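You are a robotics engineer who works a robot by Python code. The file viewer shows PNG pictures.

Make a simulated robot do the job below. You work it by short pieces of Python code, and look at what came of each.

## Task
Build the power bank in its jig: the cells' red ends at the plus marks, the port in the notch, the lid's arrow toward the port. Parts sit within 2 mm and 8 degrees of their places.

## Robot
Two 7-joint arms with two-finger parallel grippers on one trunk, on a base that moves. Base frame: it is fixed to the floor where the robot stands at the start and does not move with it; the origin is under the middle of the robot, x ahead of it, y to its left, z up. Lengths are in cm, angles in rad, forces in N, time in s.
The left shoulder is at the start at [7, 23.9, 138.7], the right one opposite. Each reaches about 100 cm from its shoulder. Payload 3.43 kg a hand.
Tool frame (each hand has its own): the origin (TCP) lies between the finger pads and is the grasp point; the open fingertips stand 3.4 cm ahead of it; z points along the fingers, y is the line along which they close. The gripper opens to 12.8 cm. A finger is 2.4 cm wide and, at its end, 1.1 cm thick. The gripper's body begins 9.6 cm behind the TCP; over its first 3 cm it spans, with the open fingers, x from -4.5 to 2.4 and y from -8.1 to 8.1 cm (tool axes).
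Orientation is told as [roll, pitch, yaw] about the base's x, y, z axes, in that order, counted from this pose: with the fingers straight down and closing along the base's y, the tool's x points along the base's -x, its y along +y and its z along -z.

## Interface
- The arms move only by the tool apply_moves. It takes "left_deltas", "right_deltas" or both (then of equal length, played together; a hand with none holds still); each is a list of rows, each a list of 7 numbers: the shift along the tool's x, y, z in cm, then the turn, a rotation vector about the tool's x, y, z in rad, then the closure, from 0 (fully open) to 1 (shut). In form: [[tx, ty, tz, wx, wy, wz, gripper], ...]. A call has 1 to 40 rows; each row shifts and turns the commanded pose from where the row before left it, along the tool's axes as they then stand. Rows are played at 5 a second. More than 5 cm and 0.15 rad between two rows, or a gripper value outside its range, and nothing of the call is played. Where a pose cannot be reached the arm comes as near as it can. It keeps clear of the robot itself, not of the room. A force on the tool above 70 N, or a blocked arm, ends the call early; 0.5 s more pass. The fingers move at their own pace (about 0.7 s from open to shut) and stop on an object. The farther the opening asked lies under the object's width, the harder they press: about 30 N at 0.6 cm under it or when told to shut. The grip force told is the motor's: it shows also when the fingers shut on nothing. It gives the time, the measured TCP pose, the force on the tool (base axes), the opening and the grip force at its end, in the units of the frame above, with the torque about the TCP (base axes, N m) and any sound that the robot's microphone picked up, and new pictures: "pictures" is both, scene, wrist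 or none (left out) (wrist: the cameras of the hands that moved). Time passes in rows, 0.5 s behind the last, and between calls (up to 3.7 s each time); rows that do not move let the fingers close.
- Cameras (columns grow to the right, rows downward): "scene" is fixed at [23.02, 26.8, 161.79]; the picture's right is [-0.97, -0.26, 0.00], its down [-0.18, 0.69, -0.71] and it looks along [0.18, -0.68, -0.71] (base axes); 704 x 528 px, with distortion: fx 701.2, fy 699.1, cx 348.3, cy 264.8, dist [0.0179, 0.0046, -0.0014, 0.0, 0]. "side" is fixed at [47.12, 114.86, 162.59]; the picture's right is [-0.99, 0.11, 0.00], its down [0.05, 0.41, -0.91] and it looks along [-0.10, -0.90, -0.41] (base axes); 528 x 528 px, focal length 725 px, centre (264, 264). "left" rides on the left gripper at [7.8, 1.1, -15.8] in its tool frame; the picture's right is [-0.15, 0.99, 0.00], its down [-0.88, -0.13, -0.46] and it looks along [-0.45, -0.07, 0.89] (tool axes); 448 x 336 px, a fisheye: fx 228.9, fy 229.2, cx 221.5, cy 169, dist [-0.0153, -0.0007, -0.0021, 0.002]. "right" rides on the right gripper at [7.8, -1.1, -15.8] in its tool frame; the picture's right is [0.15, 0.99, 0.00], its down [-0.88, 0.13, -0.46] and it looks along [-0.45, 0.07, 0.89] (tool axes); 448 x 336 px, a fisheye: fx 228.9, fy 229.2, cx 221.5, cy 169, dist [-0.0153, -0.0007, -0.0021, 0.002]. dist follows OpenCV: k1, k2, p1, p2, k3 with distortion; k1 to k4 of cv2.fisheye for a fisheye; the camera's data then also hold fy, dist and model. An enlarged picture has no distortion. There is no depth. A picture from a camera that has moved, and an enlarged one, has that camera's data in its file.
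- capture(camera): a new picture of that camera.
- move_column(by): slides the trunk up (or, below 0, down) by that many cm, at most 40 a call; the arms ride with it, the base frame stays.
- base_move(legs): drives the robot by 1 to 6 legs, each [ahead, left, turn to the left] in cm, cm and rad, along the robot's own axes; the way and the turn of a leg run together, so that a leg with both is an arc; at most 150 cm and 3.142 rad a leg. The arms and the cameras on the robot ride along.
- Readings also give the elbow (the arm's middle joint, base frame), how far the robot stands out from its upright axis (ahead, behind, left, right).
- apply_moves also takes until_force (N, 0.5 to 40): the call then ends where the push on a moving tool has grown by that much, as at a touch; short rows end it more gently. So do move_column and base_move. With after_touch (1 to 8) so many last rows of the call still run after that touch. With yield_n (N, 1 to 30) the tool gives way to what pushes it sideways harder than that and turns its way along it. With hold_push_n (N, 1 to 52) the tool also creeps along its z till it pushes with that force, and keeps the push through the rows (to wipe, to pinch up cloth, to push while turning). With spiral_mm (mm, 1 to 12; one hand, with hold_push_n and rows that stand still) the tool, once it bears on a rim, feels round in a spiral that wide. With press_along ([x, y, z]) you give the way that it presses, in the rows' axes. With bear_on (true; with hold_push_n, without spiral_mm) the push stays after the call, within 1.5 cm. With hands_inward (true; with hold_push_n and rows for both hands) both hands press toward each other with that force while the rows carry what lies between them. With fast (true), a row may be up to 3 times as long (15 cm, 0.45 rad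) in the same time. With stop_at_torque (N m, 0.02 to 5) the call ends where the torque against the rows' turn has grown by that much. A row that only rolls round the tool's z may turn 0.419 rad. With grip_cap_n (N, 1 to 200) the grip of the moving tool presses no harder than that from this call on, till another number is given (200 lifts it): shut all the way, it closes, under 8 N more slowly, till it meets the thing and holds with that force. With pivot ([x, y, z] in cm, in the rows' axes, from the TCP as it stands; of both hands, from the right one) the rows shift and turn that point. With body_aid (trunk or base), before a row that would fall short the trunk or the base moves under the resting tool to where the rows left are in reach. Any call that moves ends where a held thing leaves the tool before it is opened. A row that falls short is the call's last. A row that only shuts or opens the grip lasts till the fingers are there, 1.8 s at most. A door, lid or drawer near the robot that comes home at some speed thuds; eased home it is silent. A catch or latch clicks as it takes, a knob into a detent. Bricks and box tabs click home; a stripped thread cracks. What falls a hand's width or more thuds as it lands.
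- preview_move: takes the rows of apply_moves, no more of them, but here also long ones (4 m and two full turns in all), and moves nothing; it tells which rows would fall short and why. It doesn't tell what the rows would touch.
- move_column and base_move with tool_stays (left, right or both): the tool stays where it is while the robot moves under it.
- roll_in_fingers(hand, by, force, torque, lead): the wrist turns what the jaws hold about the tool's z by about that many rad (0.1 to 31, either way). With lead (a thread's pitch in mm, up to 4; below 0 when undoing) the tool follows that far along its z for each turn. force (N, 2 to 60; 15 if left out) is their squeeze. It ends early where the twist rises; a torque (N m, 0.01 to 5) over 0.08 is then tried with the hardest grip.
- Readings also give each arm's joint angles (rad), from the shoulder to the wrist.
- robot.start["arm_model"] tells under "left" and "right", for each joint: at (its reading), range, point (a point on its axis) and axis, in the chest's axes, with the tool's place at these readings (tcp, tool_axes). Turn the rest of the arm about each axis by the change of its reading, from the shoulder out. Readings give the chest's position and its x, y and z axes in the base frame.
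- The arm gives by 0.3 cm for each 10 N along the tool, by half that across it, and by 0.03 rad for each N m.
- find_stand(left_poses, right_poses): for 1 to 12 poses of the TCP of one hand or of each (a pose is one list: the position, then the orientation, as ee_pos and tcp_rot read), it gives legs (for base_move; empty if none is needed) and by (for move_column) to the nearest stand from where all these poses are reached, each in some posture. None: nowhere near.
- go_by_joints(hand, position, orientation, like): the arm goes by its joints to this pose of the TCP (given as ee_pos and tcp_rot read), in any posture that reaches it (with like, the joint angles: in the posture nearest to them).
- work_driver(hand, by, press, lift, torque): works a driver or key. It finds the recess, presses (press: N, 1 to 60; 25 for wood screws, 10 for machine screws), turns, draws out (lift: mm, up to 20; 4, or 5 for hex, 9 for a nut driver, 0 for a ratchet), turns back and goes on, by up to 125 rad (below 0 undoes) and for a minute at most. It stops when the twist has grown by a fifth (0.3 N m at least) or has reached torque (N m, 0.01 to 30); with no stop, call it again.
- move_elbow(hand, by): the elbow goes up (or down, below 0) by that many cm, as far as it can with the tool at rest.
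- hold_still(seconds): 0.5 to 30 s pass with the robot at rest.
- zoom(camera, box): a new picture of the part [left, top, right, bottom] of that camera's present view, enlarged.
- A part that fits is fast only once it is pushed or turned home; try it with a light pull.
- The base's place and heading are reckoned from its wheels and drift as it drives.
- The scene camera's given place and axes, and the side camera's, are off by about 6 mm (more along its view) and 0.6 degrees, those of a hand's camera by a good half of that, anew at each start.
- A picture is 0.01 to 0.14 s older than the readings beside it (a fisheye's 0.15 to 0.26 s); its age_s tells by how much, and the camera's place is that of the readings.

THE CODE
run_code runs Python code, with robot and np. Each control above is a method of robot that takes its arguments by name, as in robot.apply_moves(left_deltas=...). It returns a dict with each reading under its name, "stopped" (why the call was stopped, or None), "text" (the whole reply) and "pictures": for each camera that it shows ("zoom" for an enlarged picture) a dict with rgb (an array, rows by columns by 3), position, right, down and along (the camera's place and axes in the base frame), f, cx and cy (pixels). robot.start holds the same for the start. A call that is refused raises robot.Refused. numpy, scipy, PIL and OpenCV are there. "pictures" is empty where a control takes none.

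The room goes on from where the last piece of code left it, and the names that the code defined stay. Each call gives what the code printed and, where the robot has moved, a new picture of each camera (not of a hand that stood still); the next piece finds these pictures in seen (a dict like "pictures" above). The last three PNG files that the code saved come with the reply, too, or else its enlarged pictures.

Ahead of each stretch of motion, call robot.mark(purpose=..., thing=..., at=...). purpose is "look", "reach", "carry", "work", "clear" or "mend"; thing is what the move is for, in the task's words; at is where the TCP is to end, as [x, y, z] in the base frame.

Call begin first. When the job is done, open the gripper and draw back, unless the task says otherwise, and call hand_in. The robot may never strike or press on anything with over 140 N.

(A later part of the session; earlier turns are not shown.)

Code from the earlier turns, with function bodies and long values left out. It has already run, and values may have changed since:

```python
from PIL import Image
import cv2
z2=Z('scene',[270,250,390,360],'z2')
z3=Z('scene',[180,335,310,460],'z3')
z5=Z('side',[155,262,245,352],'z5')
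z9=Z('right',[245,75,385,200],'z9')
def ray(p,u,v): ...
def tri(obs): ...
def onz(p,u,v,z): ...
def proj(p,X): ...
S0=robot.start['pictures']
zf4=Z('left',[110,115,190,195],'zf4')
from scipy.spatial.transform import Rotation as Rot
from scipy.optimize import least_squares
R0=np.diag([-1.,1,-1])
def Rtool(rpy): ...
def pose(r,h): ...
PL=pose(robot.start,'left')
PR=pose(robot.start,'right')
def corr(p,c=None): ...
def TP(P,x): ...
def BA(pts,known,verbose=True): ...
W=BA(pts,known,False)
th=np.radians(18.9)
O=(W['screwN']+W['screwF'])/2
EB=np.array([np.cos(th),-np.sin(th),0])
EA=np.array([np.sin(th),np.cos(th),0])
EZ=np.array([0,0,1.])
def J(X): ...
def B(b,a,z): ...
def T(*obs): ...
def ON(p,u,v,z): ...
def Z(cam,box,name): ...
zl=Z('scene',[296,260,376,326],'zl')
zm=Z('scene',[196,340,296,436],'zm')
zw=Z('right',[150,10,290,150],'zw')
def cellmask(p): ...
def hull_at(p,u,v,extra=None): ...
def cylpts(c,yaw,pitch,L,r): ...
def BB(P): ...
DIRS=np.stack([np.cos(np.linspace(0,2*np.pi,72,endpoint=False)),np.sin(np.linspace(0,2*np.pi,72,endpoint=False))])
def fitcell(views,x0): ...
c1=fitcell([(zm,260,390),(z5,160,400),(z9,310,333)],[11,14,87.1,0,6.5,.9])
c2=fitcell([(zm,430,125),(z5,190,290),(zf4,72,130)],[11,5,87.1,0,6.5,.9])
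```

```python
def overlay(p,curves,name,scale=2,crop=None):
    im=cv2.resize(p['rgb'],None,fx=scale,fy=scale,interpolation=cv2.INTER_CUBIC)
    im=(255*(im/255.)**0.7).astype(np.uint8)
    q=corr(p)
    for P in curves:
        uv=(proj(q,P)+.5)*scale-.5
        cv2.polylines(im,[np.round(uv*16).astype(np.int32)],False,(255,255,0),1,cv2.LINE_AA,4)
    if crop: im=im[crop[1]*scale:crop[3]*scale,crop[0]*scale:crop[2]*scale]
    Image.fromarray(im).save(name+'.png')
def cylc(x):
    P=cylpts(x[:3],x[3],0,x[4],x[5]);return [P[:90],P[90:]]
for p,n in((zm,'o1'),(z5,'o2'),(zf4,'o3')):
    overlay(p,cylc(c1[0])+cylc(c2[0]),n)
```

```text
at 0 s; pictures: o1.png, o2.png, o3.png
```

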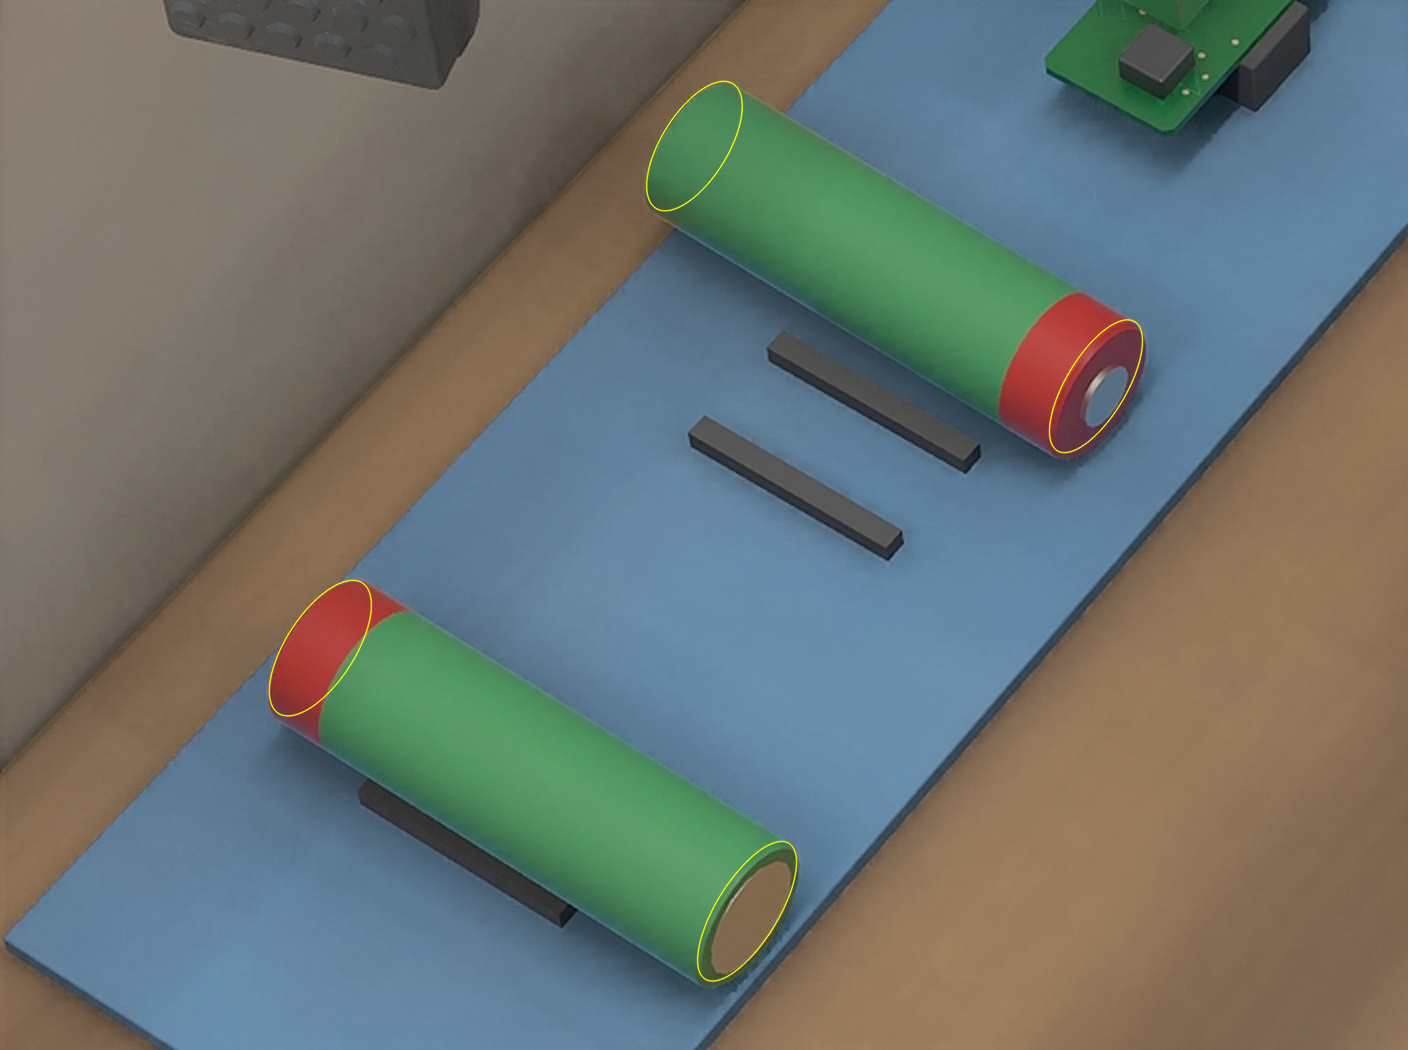

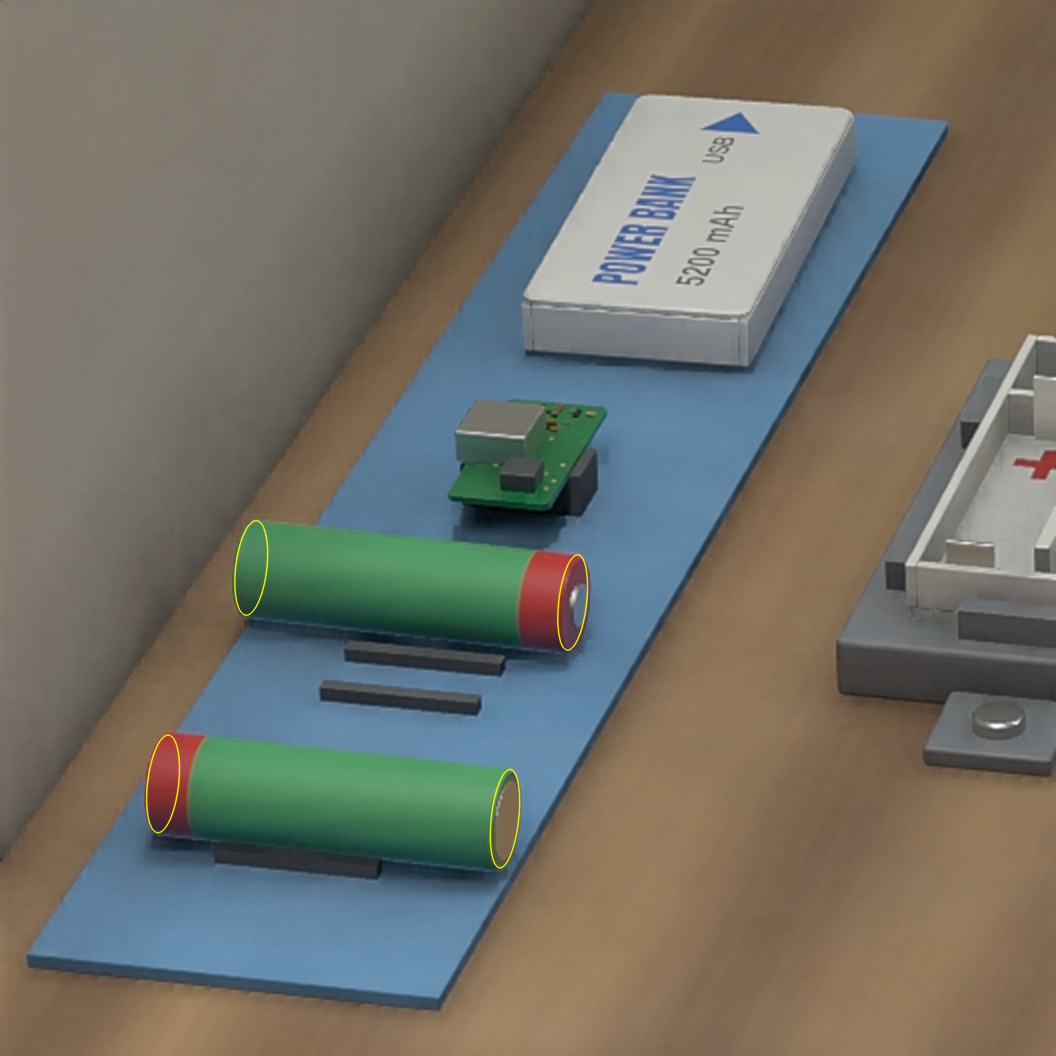

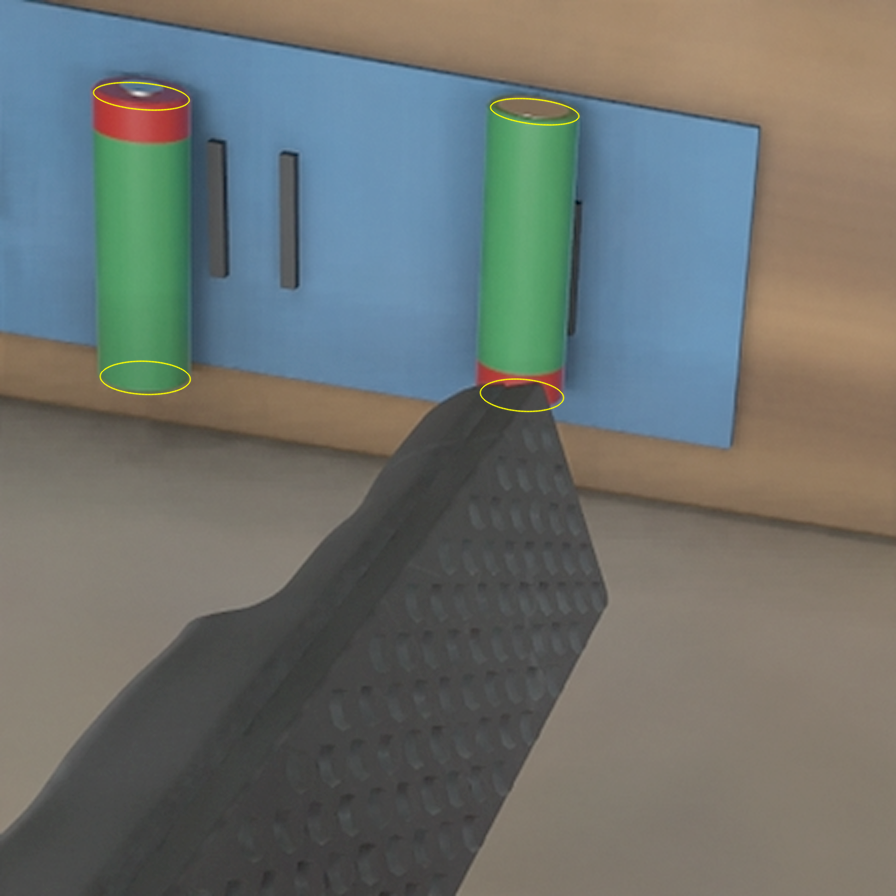

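```python
from scipy.spatial.transform import Slerp
def RJ(yaw,tilt=0,roll=0): return Rot.from_euler('z',-th+np.radians(yaw)).as_matrix()@R0@Rot.from_euler('y',-np.radians(tilt)).as_matrix()@Rot.from_euler('x',np.radians(roll)).as_matrix()
def TIP(b,a,z,yaw,tilt=0,roll=0):
    R=RJ(yaw,tilt,roll);return (B(b,a,z)-3.4*R[:,2],R)
def tipJ(P): return J(P[0]+3.4*P[1][:,2])
def G(w): return float(np.clip(1-w/12.8,0,1))
def delta(P,Q,g): return list(P[1].T@(Q[0]-P[0]))+list(Rot.from_matrix(P[1].T@Q[1]).as_rotvec())+[g]
def longrows(P,ws):
    rows=[]
    for Q in ws: rows.append([float(x) for x in delta(P,Q,0.7)]);P=Q
    return rows
t=7
seq1=[TIP(10,13.5,93,0,t),TIP(10.58,13.53,86.9,0,t),TIP(9,12,93,0,t),TIP(5,7,94,-35,t),TIP(1.1,1.1,92,-90,t),TIP(1.1,1.1,88.3,-90,t),TIP(1.1,1.1,93,-90,t),TIP(6,4,93,-20,t),TIP(11,5.5,91,0,t),TIP(11.5,5.5,86.9,0,t),TIP(9,5,92,0,t),TIP(-1.1,1.1,92,90,t),TIP(-1.1,1.1,89,90,t),TIP(-1.1,1.1,93,90,t),TIP(10,0,92,0,t),TIP(11.4,0,87.6,0,t),TIP(10,0,92,0,t),TIP(0,-4,91,-90,t),TIP(0,-4,88.2,-90,t),TIP(0,-4,92,-90,t),TIP(10,-10,92,0,t),TIP(10.6,-10.4,86.6,0,t),TIP(0,0,92,0,t),TIP(0,0,88.6,0,t)]
print(robot.preview_move(left_deltas=longrows(PL,seq1))['text'])
print(robot.preview_move(right_deltas=longrows(PR,seq1[8:]))['text'])
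```

```text
left hand would fall short: row 5, 6, 7, 12, 13, 14, 15, 16, 17, 18, 19, 20, 21, 22, 23 (row 5: joint 2, 7 at its end (1 is at the shoulder); short by 0.3 cm and 0.035 rad; another posture of the arm reaches the last pose; with body_aid the robot looks for a place from which the rows are in reach)
every row is in reach
at 0 s; pictures: scene, side
```

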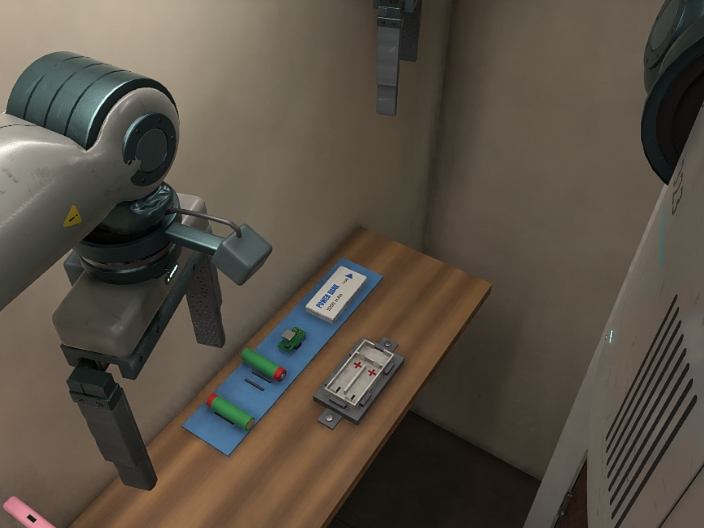

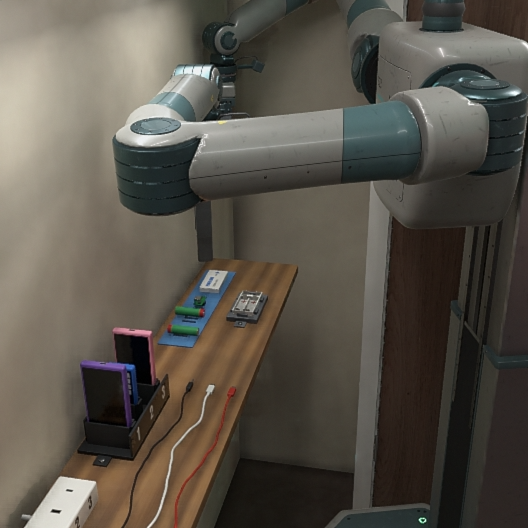

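```python
from scipy.interpolate import PchipInterpolator
def toW(P):
    M=R0.T@Rot.from_euler('z',th).as_matrix()@P[1]
    e=Rot.from_matrix(M).as_euler('ZYX',degrees=True)
    return np.array([*tipJ(P),-e[0],-e[1],e[2]])
print(toW(TIP(1,2,3,-90,4,16)),toW(PR))
def path(P,ws,v=3.0,w=0.13,nmin=2):
    Wp=np.array([toW(P)]+[list(x)+[0]*(6-len(x)) for x in ws],float)
    d=np.array([max(np.linalg.norm(b[:3]-a[:3])/v,np.radians(np.linalg.norm(b[3:]-a[3:]))/w,1e-3) for a,b in zip(Wp,Wp[1:])])
    s=np.r_[0,np.cumsum(d)];f=PchipInterpolator(s/s[-1],Wp)
    n=max(nmin,int(np.ceil(s[-1]*1.2)))
    while True:
        u=(np.arange(n)+.5)/n;vel=np.minimum(1,np.minimum(u,1-u)/0.2+0.15);u=np.cumsum(vel)/vel.sum()
        Ps=[TIP(*f(x)) for x in u];rows=[];Q=P
        for X in Ps: rows.append(delta(Q,X,0));Q=X
        rows=np.array(rows)
        if np.linalg.norm(rows[:,:3],axis=1).max()<4.9 and np.linalg.norm(rows[:,3:6],axis=1).max()<0.148: return rows,Ps
        n+=1
AM=robot.start['arm_model']['right'];CH=np.array(robot.start['chest position']);CA=np.array(robot.start['chest axes']).T
def FK(q):
    R=np.eye(3);t=np.zeros(3);ps=[];ax=[]
    for i in range(7):
        p=np.array(AM['point'][i]);a=np.array(AM['axis'][i]);a/=np.linalg.norm(a)
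        ps.append(CH+CA@(R@p+t));ax.append(CA@R@a)
        Ri=Rot.from_rotvec(a*(q[i]-AM['at'][i])).as_matrix();t=t+R@(p-Ri@p);R=R@Ri
    return CH+CA@(R@np.array(AM['tcp'])+t),CA@R@np.array(AM['tool_axes']).T,np.array(ps),np.array(ax)
def sim(q,Ps):
    q=np.array(q,float)
    for P in Ps:
        for it in range(20):
            p,R,ps,ax=FK(q);e=np.r_[(P[0]-p)/30,Rot.from_matrix(P[1]@R.T).as_rotvec()]
            Jm=np.vstack([np.cross(ax,p-ps).T/30,ax.T]);q+=0.5*np.linalg.pinv(Jm)@e
        print(tipJ(P).round(1),'elbow',J(ps[3]).round(1),'wrist',J(ps[5]).round(1),q.round(2))
    return q
rows,Ps=path(PR,[(8,-14,110,10,2),(7.5,2,97,0,4)])
q=sim(AM['at'],Ps)
t=4
seq=[TIP(8,-14,110,10,2),TIP(7.5,2,97,0,4),TIP(11,5.5,91,0,t),TIP(11.2,5.5,86.9,0,t),TIP(8,5,92,0,t),TIP(1.1,1.1,92,90,t),TIP(1.1,1.1,88.3,90,t),TIP(1.1,1.1,93,90,t),TIP(10,13.5,93,0,t),TIP(10.58,13.53,86.9,0,t),TIP(9,12,93,0,t),TIP(-1.1,1.1,92,-90,t,16),TIP(-1.1,1.1,88.5,-90,t,16),TIP(-1.1,1.1,93,-90,t,16),TIP(10,0,92,0,t),TIP(11.4,0,87.6,0,t),TIP(10,0,92,0,t),TIP(0,-4,91,-90,t),TIP(0,-4,88.2,-90,t),TIP(0,-4,92,-90,t),TIP(10,-10,92,0,t),TIP(10.6,-10.4,86.6,0,t),TIP(0,0,92,0,t),TIP(0,0,88.6,0,t)]
print(robot.preview_move(right_deltas=longrows(PR,seq))['text'])
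sim(AM['at'],seq);
```

```text
[  1.   2.   3. -90.   4.  16.] [ 11.269 -26.004 113.41   18.785  -0.115  -0.057]
[ 11.  -25.1 113.3] elbow [-13.7 -43.6 154.3] wrist [ 10.9 -25.1 140.3] [ 0.15  1.97 -0.46  2.16  1.77 -1.12  0.43]
[ 10.3 -23.2 113. ] elbow [-13.1 -43.5 154. ] wrist [ 10.1 -23.3 139.9] [ 0.12  1.96 -0.41  2.21  1.74 -1.12  0.53]
[  9.4 -20.6 112.3] elbow [-11.9 -43.4 153.2] wrist [  9.  -20.7 139.3] [ 0.05  1.94 -0.33  2.27  1.68 -1.12  0.68]
[  8.7 -18.  111.5] elbow [-10.3 -43.2 151.9] wrist [  8.  -18.1 138.5] [-0.05  1.91 -0.21  2.33  1.63 -1.14  0.83]
[  8.2 -15.5 110.6] elbow [ -8.2 -42.5 151. ] wrist [  7.3 -15.6 137.6] [-0.22  1.89 -0.05  2.37  1.57 -1.14  0.97]
[  8.  -13.1 109.6] elbow [ -5.6 -40.8 151.7] wrist [  7.  -13.3 136.6] [-0.4   1.94  0.1   2.4   1.53 -1.09  1.1 ]
[  7.8 -10.8 108.4] elbow [ -2.7 -38.4 152.7] wrist [  6.7 -10.9 135.4] [-0.56  2.    0.2   2.42  1.48 -1.02  1.24]
[  7.7  -8.5 107. ] elbow [  0.2 -35.7 153.2] wrist [  6.4  -8.6 133.9] [-0.7   2.08  0.28  2.43  1.41 -0.96  1.39]
[  7.7  -6.2 105.3] elbow [  3.1 -32.9 153. ] wrist [  6.2  -6.4 132.3] [-0.82  2.15  0.35  2.43  1.34 -0.92  1.53]
[  7.6  -4.1 103.5] elbow [  5.7 -30.1 152.1] wrist [  6.   -4.2 130.5] [-0.93  2.21  0.41  2.42  1.27 -0.9   1.67]
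[  7.5  -2.  101.5] elbow [  8.1 -27.4 150.8] wrist [  5.8  -2.  128.4] [-1.04  2.28  0.47  2.4   1.2  -0.89  1.79]
[ 7.5  0.  99.3] elbow [ 10.1 -24.7 149. ] wrist [  5.7   0.  126.3] [-1.14  2.34  0.52  2.38  1.14 -0.88  1.91]
[ 7.5  1.4 97.8] elbow [ 11.3 -22.9 147.6] wrist [  5.6   1.4 124.7] [-1.2   2.37  0.55  2.35  1.1  -0.89  1.97]
[ 7.5  2.  97. ] elbow [ 11.8 -22.1 146.9] wrist [  5.6   2.  123.9] [-1.23  2.39  0.57  2.34  1.09 -0.89  2.  ]
right hand would fall short: row 14 (row 14: joint 6, 7 at its end (1 is at the shoulder); short by 0.5 cm and 0.0 rad; another posture of the arm reaches the last pose; with body_aid the robot looks for a place from which the rows are in reach)
[  8. -14. 110.] elbow [ -6.7 -41.8 150.8] wrist [  7.1 -14.2 137. ] [-0.34  1.9   0.06  2.39  1.54 -1.13  1.05]
[ 7.5  2.  97. ] elbow [ 11.5 -23.7 145.1] wrist [  5.6   2.  123.9] [-1.28  2.34  0.64  2.34  1.1  -0.95  1.96]
[11.   5.5 91. ] elbow [ 13.8 -18.6 141.1] wrist [  9.1   5.5 117.9] [-1.43  2.46  0.68  2.14  1.09 -0.87  1.94]
[11.2  5.5 86.9] elbow [ 14.2 -17.7 138. ] wrist [  9.3   5.5 113.8] [-1.52  2.49  0.68  2.06  1.02 -0.84  1.96]
[ 8.  5. 92.] elbow [ 13.6 -19.4 141.1] wrist [  6.1   5.  118.9] [-1.43  2.44  0.69  2.24  1.03 -0.93  2.03]
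[ 1.1  1.1 92. ] elbow [ 14.  -15.7 146.4] wrist [  1.1  -0.8 118.9] [-1.27  2.57  0.29  2.4   0.64 -0.64  0.89]
[ 1.1  1.1 88.3] elbow [ 14.6 -15.6 142.5] wrist [  1.1  -0.8 115.2] [-1.38  2.56  0.32  2.33  0.59 -0.66  0.9 ]
[ 1.1  1.1 93. ] elbow [ 13.8 -15.7 147.5] wrist [  1.1  -0.8 119.9] [-1.24  2.57  0.28  2.42  0.66 -0.64  0.89]
[10.  13.5 93. ] elbow [ 15.4 -11.5 141.5] wrist [  8.1  13.5 119.9] [-1.44  2.63  0.79  2.1   1.2  -0.93  2.02]
[10.6 13.5 86.9] elbow [ 15.6 -10.3 136.8] wrist [  8.7  13.5 113.8] [-1.56  2.66  0.77  1.99  1.11 -0.89  2.03]
[ 9. 12. 93.] elbow [ 15.2 -12.9 141.4] wrist [  7.1  12.  119.9] [-1.44  2.6   0.78  2.15  1.15 -0.94  2.05]
[-1.1  1.1 92. ] elbow [ 11.2 -25.2 136.1] wrist [  6.3   2.9 117.9] [-1.59  2.29  0.89  2.23  1.42 -1.06  3.26]
[-1.1  1.1 88.5] elbow [ 11.4 -24.2 133.9] wrist [  6.3   2.9 114.4] [-1.66  2.32  0.87  2.17  1.37 -1.02  3.26]
[-1.1  1.1 93. ] elbow [ 11.1 -25.4 136.7] wrist [  6.3   2.9 118.9] [-1.57  2.28  0.89  2.25  1.43 -1.07  3.26]
[10.  0. 92.] elbow [ 10.7 -26.2 140.1] wrist [  8.1   0.  118.9] [-1.44  2.27  0.71  2.22  1.05 -0.95  1.83]
[11.4  0.  87.6] elbow [ 11.5 -24.8 137.5] wrist [  9.5   0.  114.5] [-1.53  2.31  0.71  2.11  1.   -0.88  1.82]
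[10.  0. 92.] elbow [ 10.7 -26.2 140.2] wrist [  8.1   0.  118.9] [-1.44  2.27  0.71  2.22  1.05 -0.95  1.83]
[-0. -4. 91.] elbow [  6.7 -31.8 132.7] wrist [  0.   -2.1 117.9] [-1.74  2.11  0.97  2.42  0.94 -1.24  3.44]
[-0.  -4.  88.2] elbow [  6.9 -31.1 131.1] wrist [  0.   -2.1 115.1] [-1.8   2.13  0.96  2.36  0.88 -1.21  3.45]
[-0. -4. 92.] elbow [  6.6 -32.  133.3] wrist [  0.   -2.1 118.9] [-1.72  2.1   0.98  2.43  0.96 -1.26  3.44]
[ 10. -10.  92.] elbow [  3.2 -36.4 139.5] wrist [  8.1 -10.  118.9] [-1.39  1.97  0.66  2.22  1.04 -0.95  1.55]
[ 10.6 -10.4  86.6] elbow [  5.  -34.4 137. ] wrist [  8.7 -10.4 113.5] [-1.53  2.04  0.67  2.11  0.95 -0.85  1.6 ]
[ 0.  0. 92.] elbow [ 10.1 -27.1 135.2] wrist [ -1.9   0.  118.9] [-1.61  2.24  0.8   2.47  0.81 -1.16  2.1 ]
[ 0.   0.  88.6] elbow [ 10.2 -26.4 132.9] wrist [ -1.9   0.  115.5] [-1.69  2.27  0.79  2.4   0.74 -1.13  2.11]
at 0 s; pictures: scene, side
```

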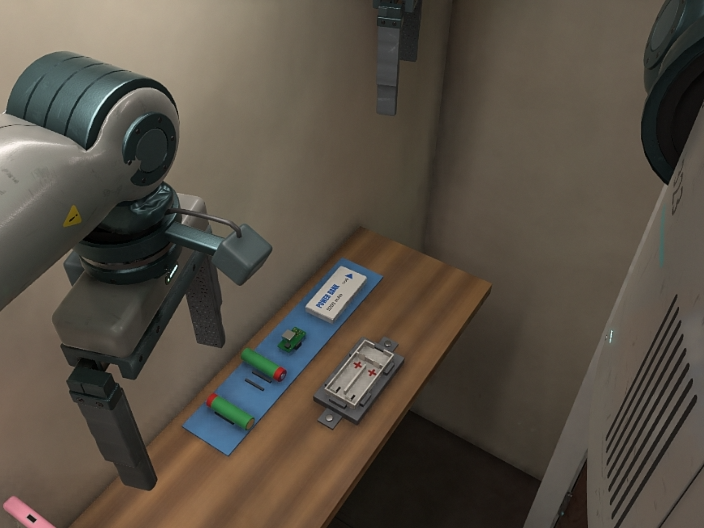

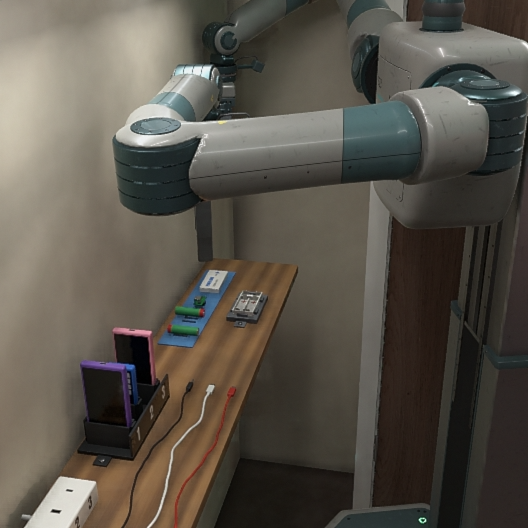

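```python
CH0,CA0=CH.copy(),CA.copy()
def sim2(q,Ps):
    q=np.array(q,float);out=[]
    for P in Ps:
        for it in range(60):
            p,R,ps,ax=FK(q);e=np.r_[(P[0]-p)/30,Rot.from_matrix(P[1]@R.T).as_rotvec()]
            Jm=np.vstack([np.cross(ax,p-ps).T/30,ax.T]);q+=0.15*np.linalg.pinv(Jm)@e
        out.append(np.r_[J(ps[3]),q])
    return np.array(out)
seq=[TIP(7.5,2,97,0,4),TIP(11,5.5,91,0,t),TIP(11.2,5.5,86.9,0,t),TIP(8,5,92,0,t),TIP(1.1,1.1,92,90,t),TIP(1.1,1.1,88.3,90,t),TIP(1.1,1.1,93,90,t),TIP(10,13.5,93,0,t),TIP(10.58,13.53,86.9,0,t),TIP(9,12,93,0,t),TIP(1.1,1.1,92,-90,t,16),TIP(1.1,1.1,88.5,-90,t,16),TIP(1.1,1.1,93,-90,t,16),TIP(10,0,92,0,t),TIP(11.4,0,87.6,0,t),TIP(10,0,92,0,t),TIP(0,-4,91,-90,t),TIP(0,-4,88.2,-90,t),TIP(0,-4,92,-90,t),TIP(10,-10,92,0,t),TIP(10.6,-10.4,86.6,0,t),TIP(0,0,92,0,t),TIP(0,0,88.6,0,t)]
np.set_printoptions(precision=2,suppress=True,linewidth=160)
for db,da,tn in [(0,22,0),(0,30,0),(-5,22,0),(-5,28,0),(-3,28,-8),(-8,25,0)]:
    Rz=Rot.from_euler('z',tn,degrees=True).as_matrix()
    CH=Rz@CH0+db*EB+da*EA;CA=Rz@CA0
    o=sim2(AM['at'],seq);print(db,da,tn,'\n',o.min(0),'\n',o.max(0))
CH,CA=CH0,CA0
for u,v in [(528,100),(528,500),(380,200)]:
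    o,d=ray(corr(S0['side']),u,v);s=(-51.3-J(o)[1])/(d@EA);print(J(o+s*d))
for u,v in [(275,5),(255,35),(195,45),(160,25),(330,2),(385,10),(415,72),(420,30)]: print((u,v),ON(S0['left'],u,v,0))
zq=Z('left',[130,0,330,90],'zq');zq2=Z('left',[290,0,440,130],'zq2');zq3=Z('right',[290,0,440,150],'zq3')
```

```text
0 22 0 
 [-26.94 -25.54 114.34  -0.97   0.98  -0.64   1.87   0.85  -1.86  -0.4 ] 
 [ -8.44 -14.81 142.64   0.2    1.72   0.53   2.37   1.21  -0.81   2.45]
0 30 0 
 [-12.25 -15.81 124.19  -0.23   1.26  -1.06   1.7    0.82  -1.32  -0.58] 
 [ -9.73 -12.63 149.18   0.14   1.89  -0.58   2.24   1.63  -0.49   2.63]
-5 22 0 
 [-29.54 -23.95 111.01  -0.63   0.88  -0.51   1.74   0.85  -2.08  -0.58] 
 [-12.   -12.12 138.62   0.26   1.62   0.35   2.26   1.23  -0.96   2.29]
-5 28 0 
 [-18.72 -17.76 117.76  -0.93   1.08  -0.66   1.62   0.95  -1.66  -0.7 ] 
 [-11.65 -10.98 147.21   0.19   1.86   0.06   2.17   1.7   -0.56   2.58]
-3 28 -8 
 [-29.34 -21.3  113.32  -0.45   0.91  -0.65   1.63   0.88  -2.    -0.79] 
 [-14.8   -9.81 134.12   0.37   1.5    0.13   2.17   1.28  -1.1    2.21]
-8 25 0 
 [-30.64 -21.15 112.69  -0.64   0.92  -0.47   1.59   0.89  -2.03  -0.73] 
 [-14.78  -9.81 139.38   0.27   1.63   0.36   2.14   1.34  -0.93   2.2 ]
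[-59.84 -51.3  123.71]
[-76.6  -51.3   -1.25]
[-25.15 -51.3   95.35]
(275, 5) [-46.87  48.38   0.  ]
(255, 35) [-25.57  40.63   0.  ]
(195, 45) [-13.62   8.88   0.  ]
(160, 25) [-23.57 -13.15   0.  ]
(330, 2) [-61.25  80.99   0.  ]
(385, 10) [-76.   123.23   0.  ]
(415, 72) [-44.44 163.78   0.  ]
(420, 30) [-79.49 161.36   0.  ]
at 0 s; pictures: zq.png, zq2.png, zq3.png
```

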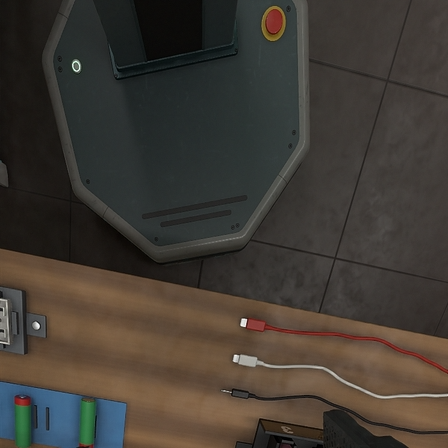

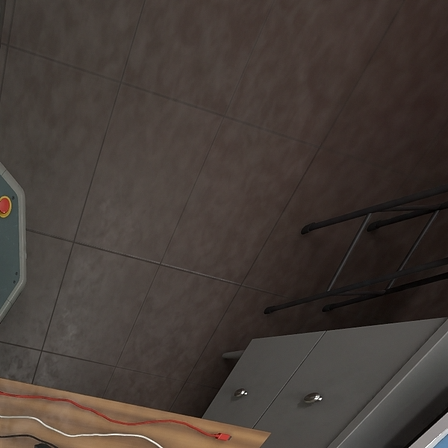

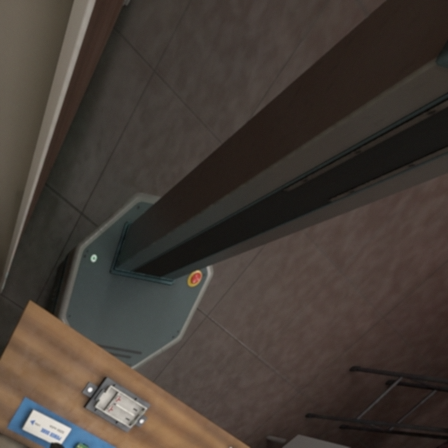

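```python
D=-5*EB+24*EA
robot.mark(purpose='reach',thing='first cell',at=[float(x) for x in PR[0]+D])
d=Rot.from_euler('z',-0.004).apply(D)
r=robot.base_move(legs=[[float(d[0]),float(d[1]),0.0]])
print(r['text'])
print({a:b for a,b in r['pictures']['scene'].items() if a!='rgb'})
```

```text
time: 2.6
left_ee_pos: [47.39, 21.63, 116.33]
left_tcp_rot: [0.002, 0.002, 0.003]
left_force: [1.3, -0.3, -0.8]
left_ft_torque: [-0.01, -0.01, -0.02]
left_gripper_width: 12.81
left_grip_force: 0.1
left_joint angles: [1.536, 0.248, -1.489, 2.08, -1.566, 1.651, -1.309]
left_elbow: [52.63, 55.33, 137.06]
right_ee_pos: [40.1, -31.58, 116.84]
right_tcp_rot: [0.002, 0.002, -0.002]
right_force: [0.2, -0.5, 0.0]
right_ft_torque: [0.02, 0.02, 0.0]
right_gripper_width: 12.81
right_grip_force: 0.1
right_joint angles: [0.183, 1.988, -0.492, 2.149, 1.784, -1.115, 0.387]
right_elbow: [10.11, -39.73, 154.96]
trunk travel left (down, up): [-86.7, 7.3]
robot x, y, heading: [3.27, 23.54, 0.002]
stands out: [56.2, 29.9, 37.7, 72.2]
chest position: [3.65, 23.51, 138.62]
chest axes: [[1.0, 0.0007, -0.003], [-0.0007, 1.0, 0.0028], [0.003, -0.0027, 1.0]]
{'position': array([ 23.02,  26.8 , 161.79]), 'right': array([-0.97, -0.26,  0.  ]), 'down': array([-0.18,  0.69, -0.71]), 'along': array([ 0.18, -0.68, -0.71]), 'f': 701.2, 'cx': 348.3, 'cy': 264.8, 'fy': 699.1, 'dist': array([ 0.02,  0.  , -0.  ,  0.  ,  0.  ]), 'model': 'radial', 'age_s': 0.099}
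at 3 s; pictures: scene, right, left, side
```

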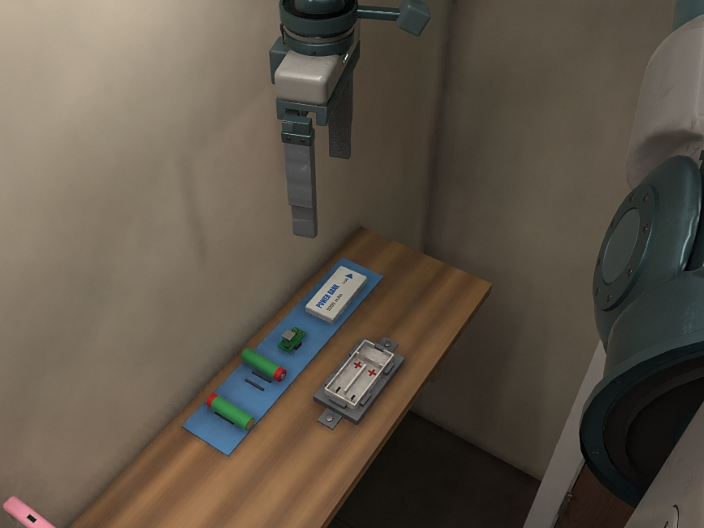

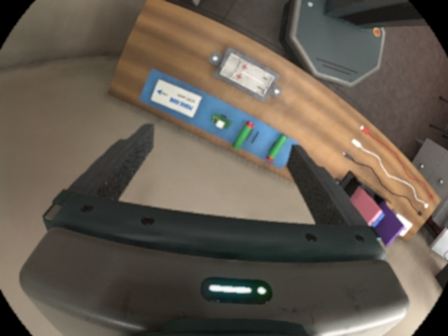

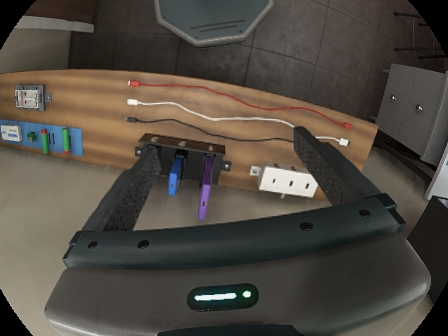

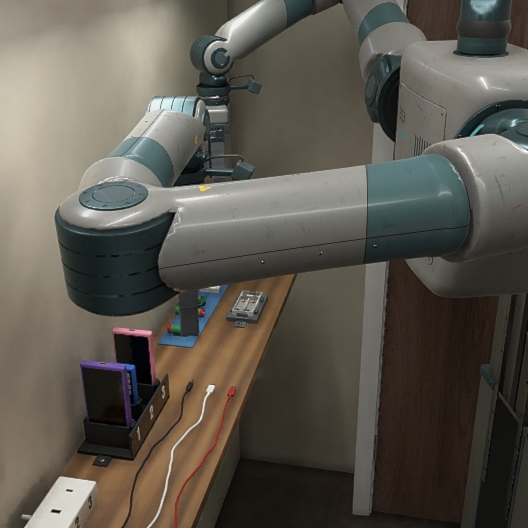

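```python
last=r;P1=pose(r,'right');print(toW(P1))
y1=Z('right',[205,35,290,115],'y1')
y2=Z('right',[135,40,300,200],'y2')
y3=Z('scene',[260,140,390,245],'y3')
for n in W: print(n,proj(corr(y1),W[n])[0],proj(corr(y2),W[n])[0])
for x in([1.2,-6.4,3.4],[-1.2,-6.4,3.4],[1.2,6.4,3.4]): print(proj(corr(y3),TP(P1,x)))
```

```text
[  6.68  -2.37 113.44  18.79  -0.11  -0.11]
screwN [350.91 332.97] [373.57 176.57]
screwF [ 64.35 166.68] [223.11  89.26]
plusA(far from robot) [177.23 264.96] [282.38 140.86]
plusB [203.24 213.25] [296.04 113.7 ]
c_x+y+ [288.82 361.03] [340.97 191.3 ]
c_x-y+ [344.83 259.4 ] [370.38 137.94]
c_x-y- [142.83 139.11] [264.31  74.78]
c_x+y- [ 88.61 250.42] [235.85 133.22]
mat1 [364.15 689.64] [380.52 363.85]
mat2 [446.13 572.1 ] [423.57 302.13]
mat3 [-239.53  207.68] [ 63.55 110.78]
mat4 [-292.22  367.65] [ 35.89 194.78]
[[472.09  94.31]]
[[372.13  78.63]]
[[316.75 454.31]]
at 3 s; pictures: y1.png, y2.png, y3.png
```

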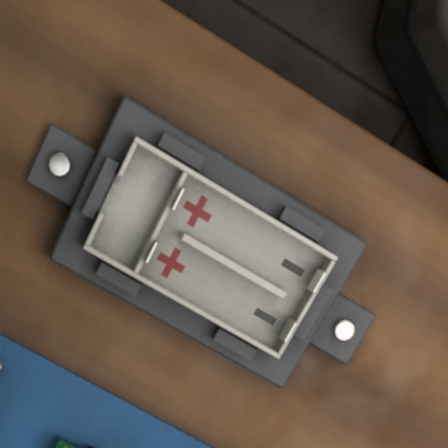

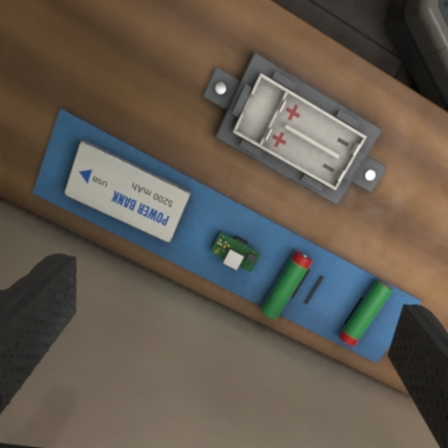

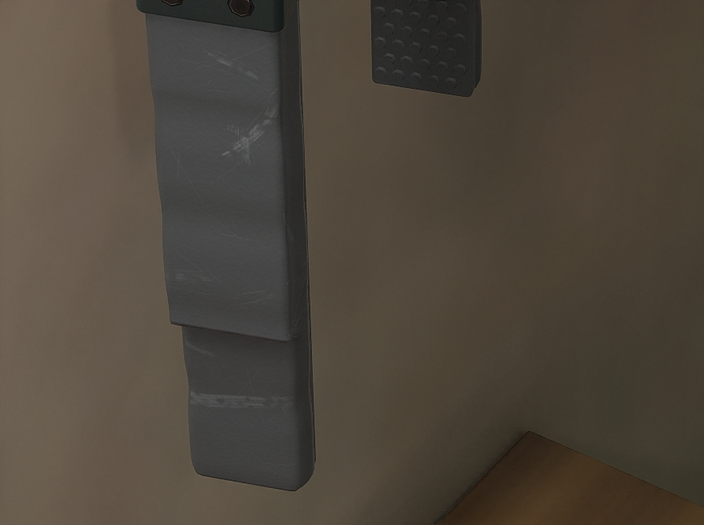

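```python
gcur=0.0
def show(r):
    P=pose(r,'right');F=np.array(r['right_force'])
    print('tip',toW(P),'w',r['right_gripper_width'],'grip',r['right_grip_force'],'F(b,a,z)',np.array([F@EB,F@EA,F[2]]),'T',r['right_ft_torque'],'stopped',r['stopped'])
    print('  elbow',J(r['right_elbow']),r['right_joint angles'],'chest',r['chest position'])
    for l in r['text'].split('\n'):
        if not l.startswith(('left_','right_','time','trunk','robot x','stands','chest')): print('  >>',l)
def go(ws,w=None,v=3.0,wr=0.13,ramp=True,frm=None,nmin=2,**kw):
    global last,gcur
    P=pose(last,'right') if frm is None else frm
    rows,Ps=path(P,ws,v,wr,nmin)
    g=gcur if w is None else G(w)
    rows[:,6]=gcur+(g-gcur)*np.minimum(1,np.arange(1,len(rows)+1)/max(1,len(rows)*0.7)) if ramp else g
    last=robot.apply_moves(right_deltas=rows.tolist(),**kw);gcur=g
    print(len(rows),'rows');show(last);return last
def grip(w,n=1,**kw):
    global last,gcur
    gcur=G(w);last=robot.apply_moves(right_deltas=[[0,0,0,0,0,0,gcur]]*n,**kw);show(last);return last
def mark(purpose,thing,w): robot.mark(purpose=purpose,thing=thing,at=[float(x) for x in TIP(*w)[0]])
print(robot.preview_move(right_deltas=longrows(P1,seq))['text'])
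mark('reach','first cell',(11.1,5.5,86.85,-1,4))
go([(9.8,3.5,100,4,3.5),(10.9,5.5,91,-1,4)],w=3.1);
```

```text
every row is in reach
10 rows
tip [10.74  5.68 91.05 -0.87  3.84 -0.11] w 3.12 grip 0.0 F(b,a,z) [-0.35 -0.22 -0.2 ] T [-0.04, -0.01, 0.0] stopped None
  elbow [-15.42 -17.52 121.18] [0.042, 1.168, -0.305, 2.025, 1.044, -1.485, 0.885] chest [3.64, 23.65, 138.66]
  >> right joints allow a turn about the tool's z of: [2.443, -4.014]
at 6 s; pictures: scene, right, side
```

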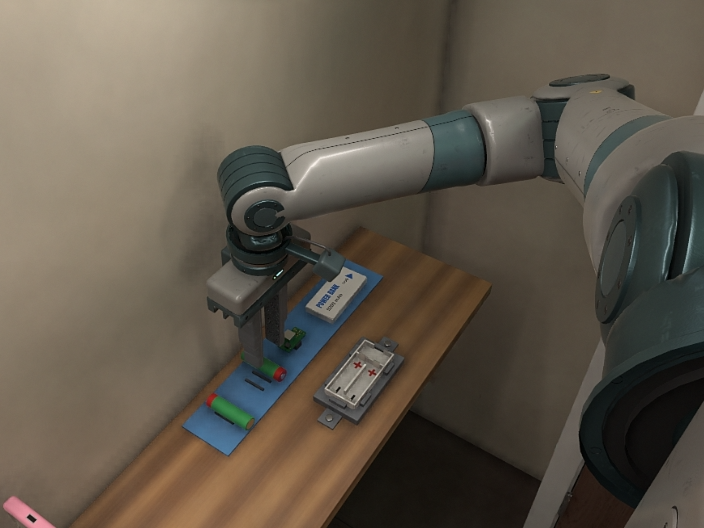

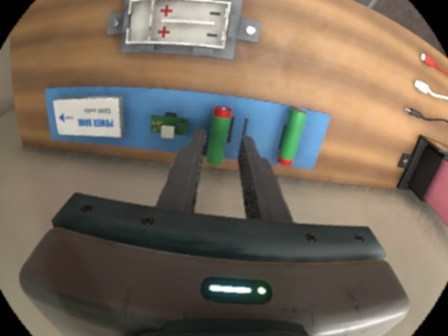

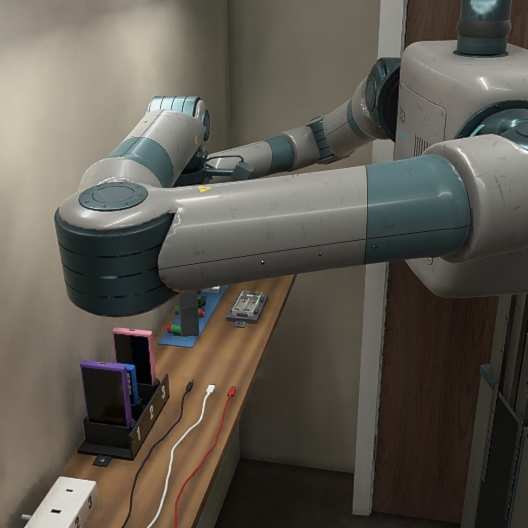

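```python
P2=pose(last,'right')
x1=Z('right',[185,95,260,170],'x1')
x2=Z('right',[105,0,265,100],'x2')
x3=Z('scene',[228,318,318,388],'x3')
for n in W: print(n,proj(corr(x2),W[n])[0])
for x in([1.2,-1.56,3.4],[-1.2,-1.56,3.4],[1.2,1.56,3.4],[-1.2,1.56,3.4]): print(proj(corr(x3),TP(P2,x)),proj(corr(x1),TP(P2,x)))
print(x1['position'],x2['position'],seen['right']['position'],P2[1].T@(x1['position']-P2[0]),P1[1].T@(y1['position']-P1[0]),PR[1].T@(z9['position']-PR[0]))
rr=robot.capture(camera='right');print(rr.keys(),rr['text'])
```

```text
screwN [407.07 218.48]
screwF [ 54.96 160.93]
plusA(far from robot) [200.92 216.7 ]
plusB [199.67 146.03]
c_x+y+ [346.6  271.43]
c_x-y+ [362.05 126.54]
c_x-y- [88.26 79.45]
c_x+y- [103.94 236.31]
mat1 [533.34 542.49]
mat2 [580.79 421.73]
mat3 [-149.35  320.49]
mat4 [-95.76 466.35]
[[407.09 214.31]] [[133.23 224.06]]
[[297.25 146.76]] [[115.73 364.86]]
[[292.13 335.45]] [[331.85 252.59]]
[[181.1  265.38]] [[304.46 390.54]]
[ 37.58 -23.16 109.84] [ 37.58 -23.16 109.84] [ 37.58 -23.16 109.84] [  7.87  -1.01 -15.96] [  7.92  -1.19 -15.93] [  7.78  -1.08 -16.04]
dict_keys(['stopped', 'text', 'taken', 'pictures']) taken
at 6 s; pictures: x1.png, x2.png, x3.png
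```

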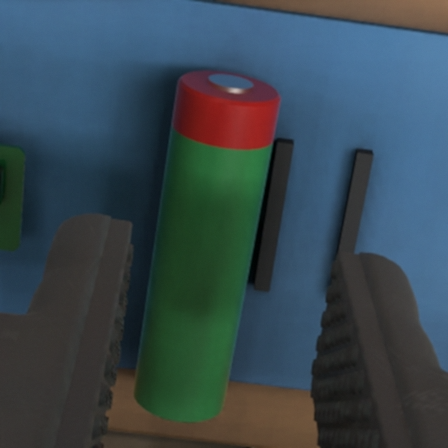

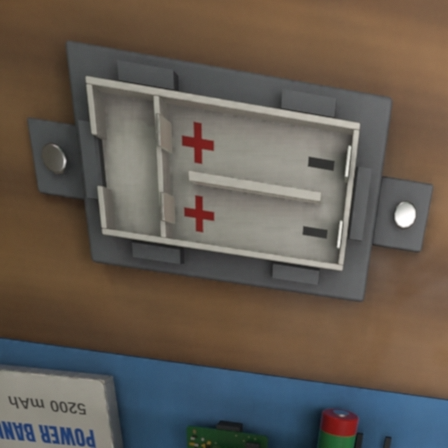

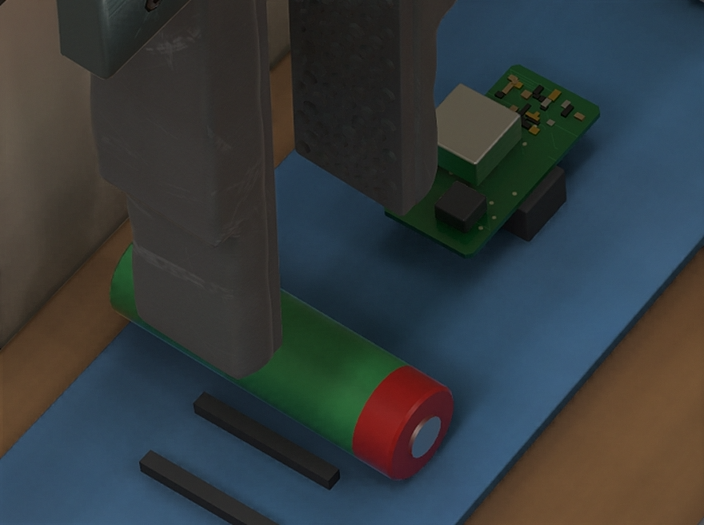

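```python
x4=Z('right',[140,97,198,155],'x4')
x5=Z('right',[40,75,130,160],'x5')
x6=Z('right',[260,95,340,175],'x6')
```

```text
at 6 s; pictures: x4.png, x5.png, x6.png
```

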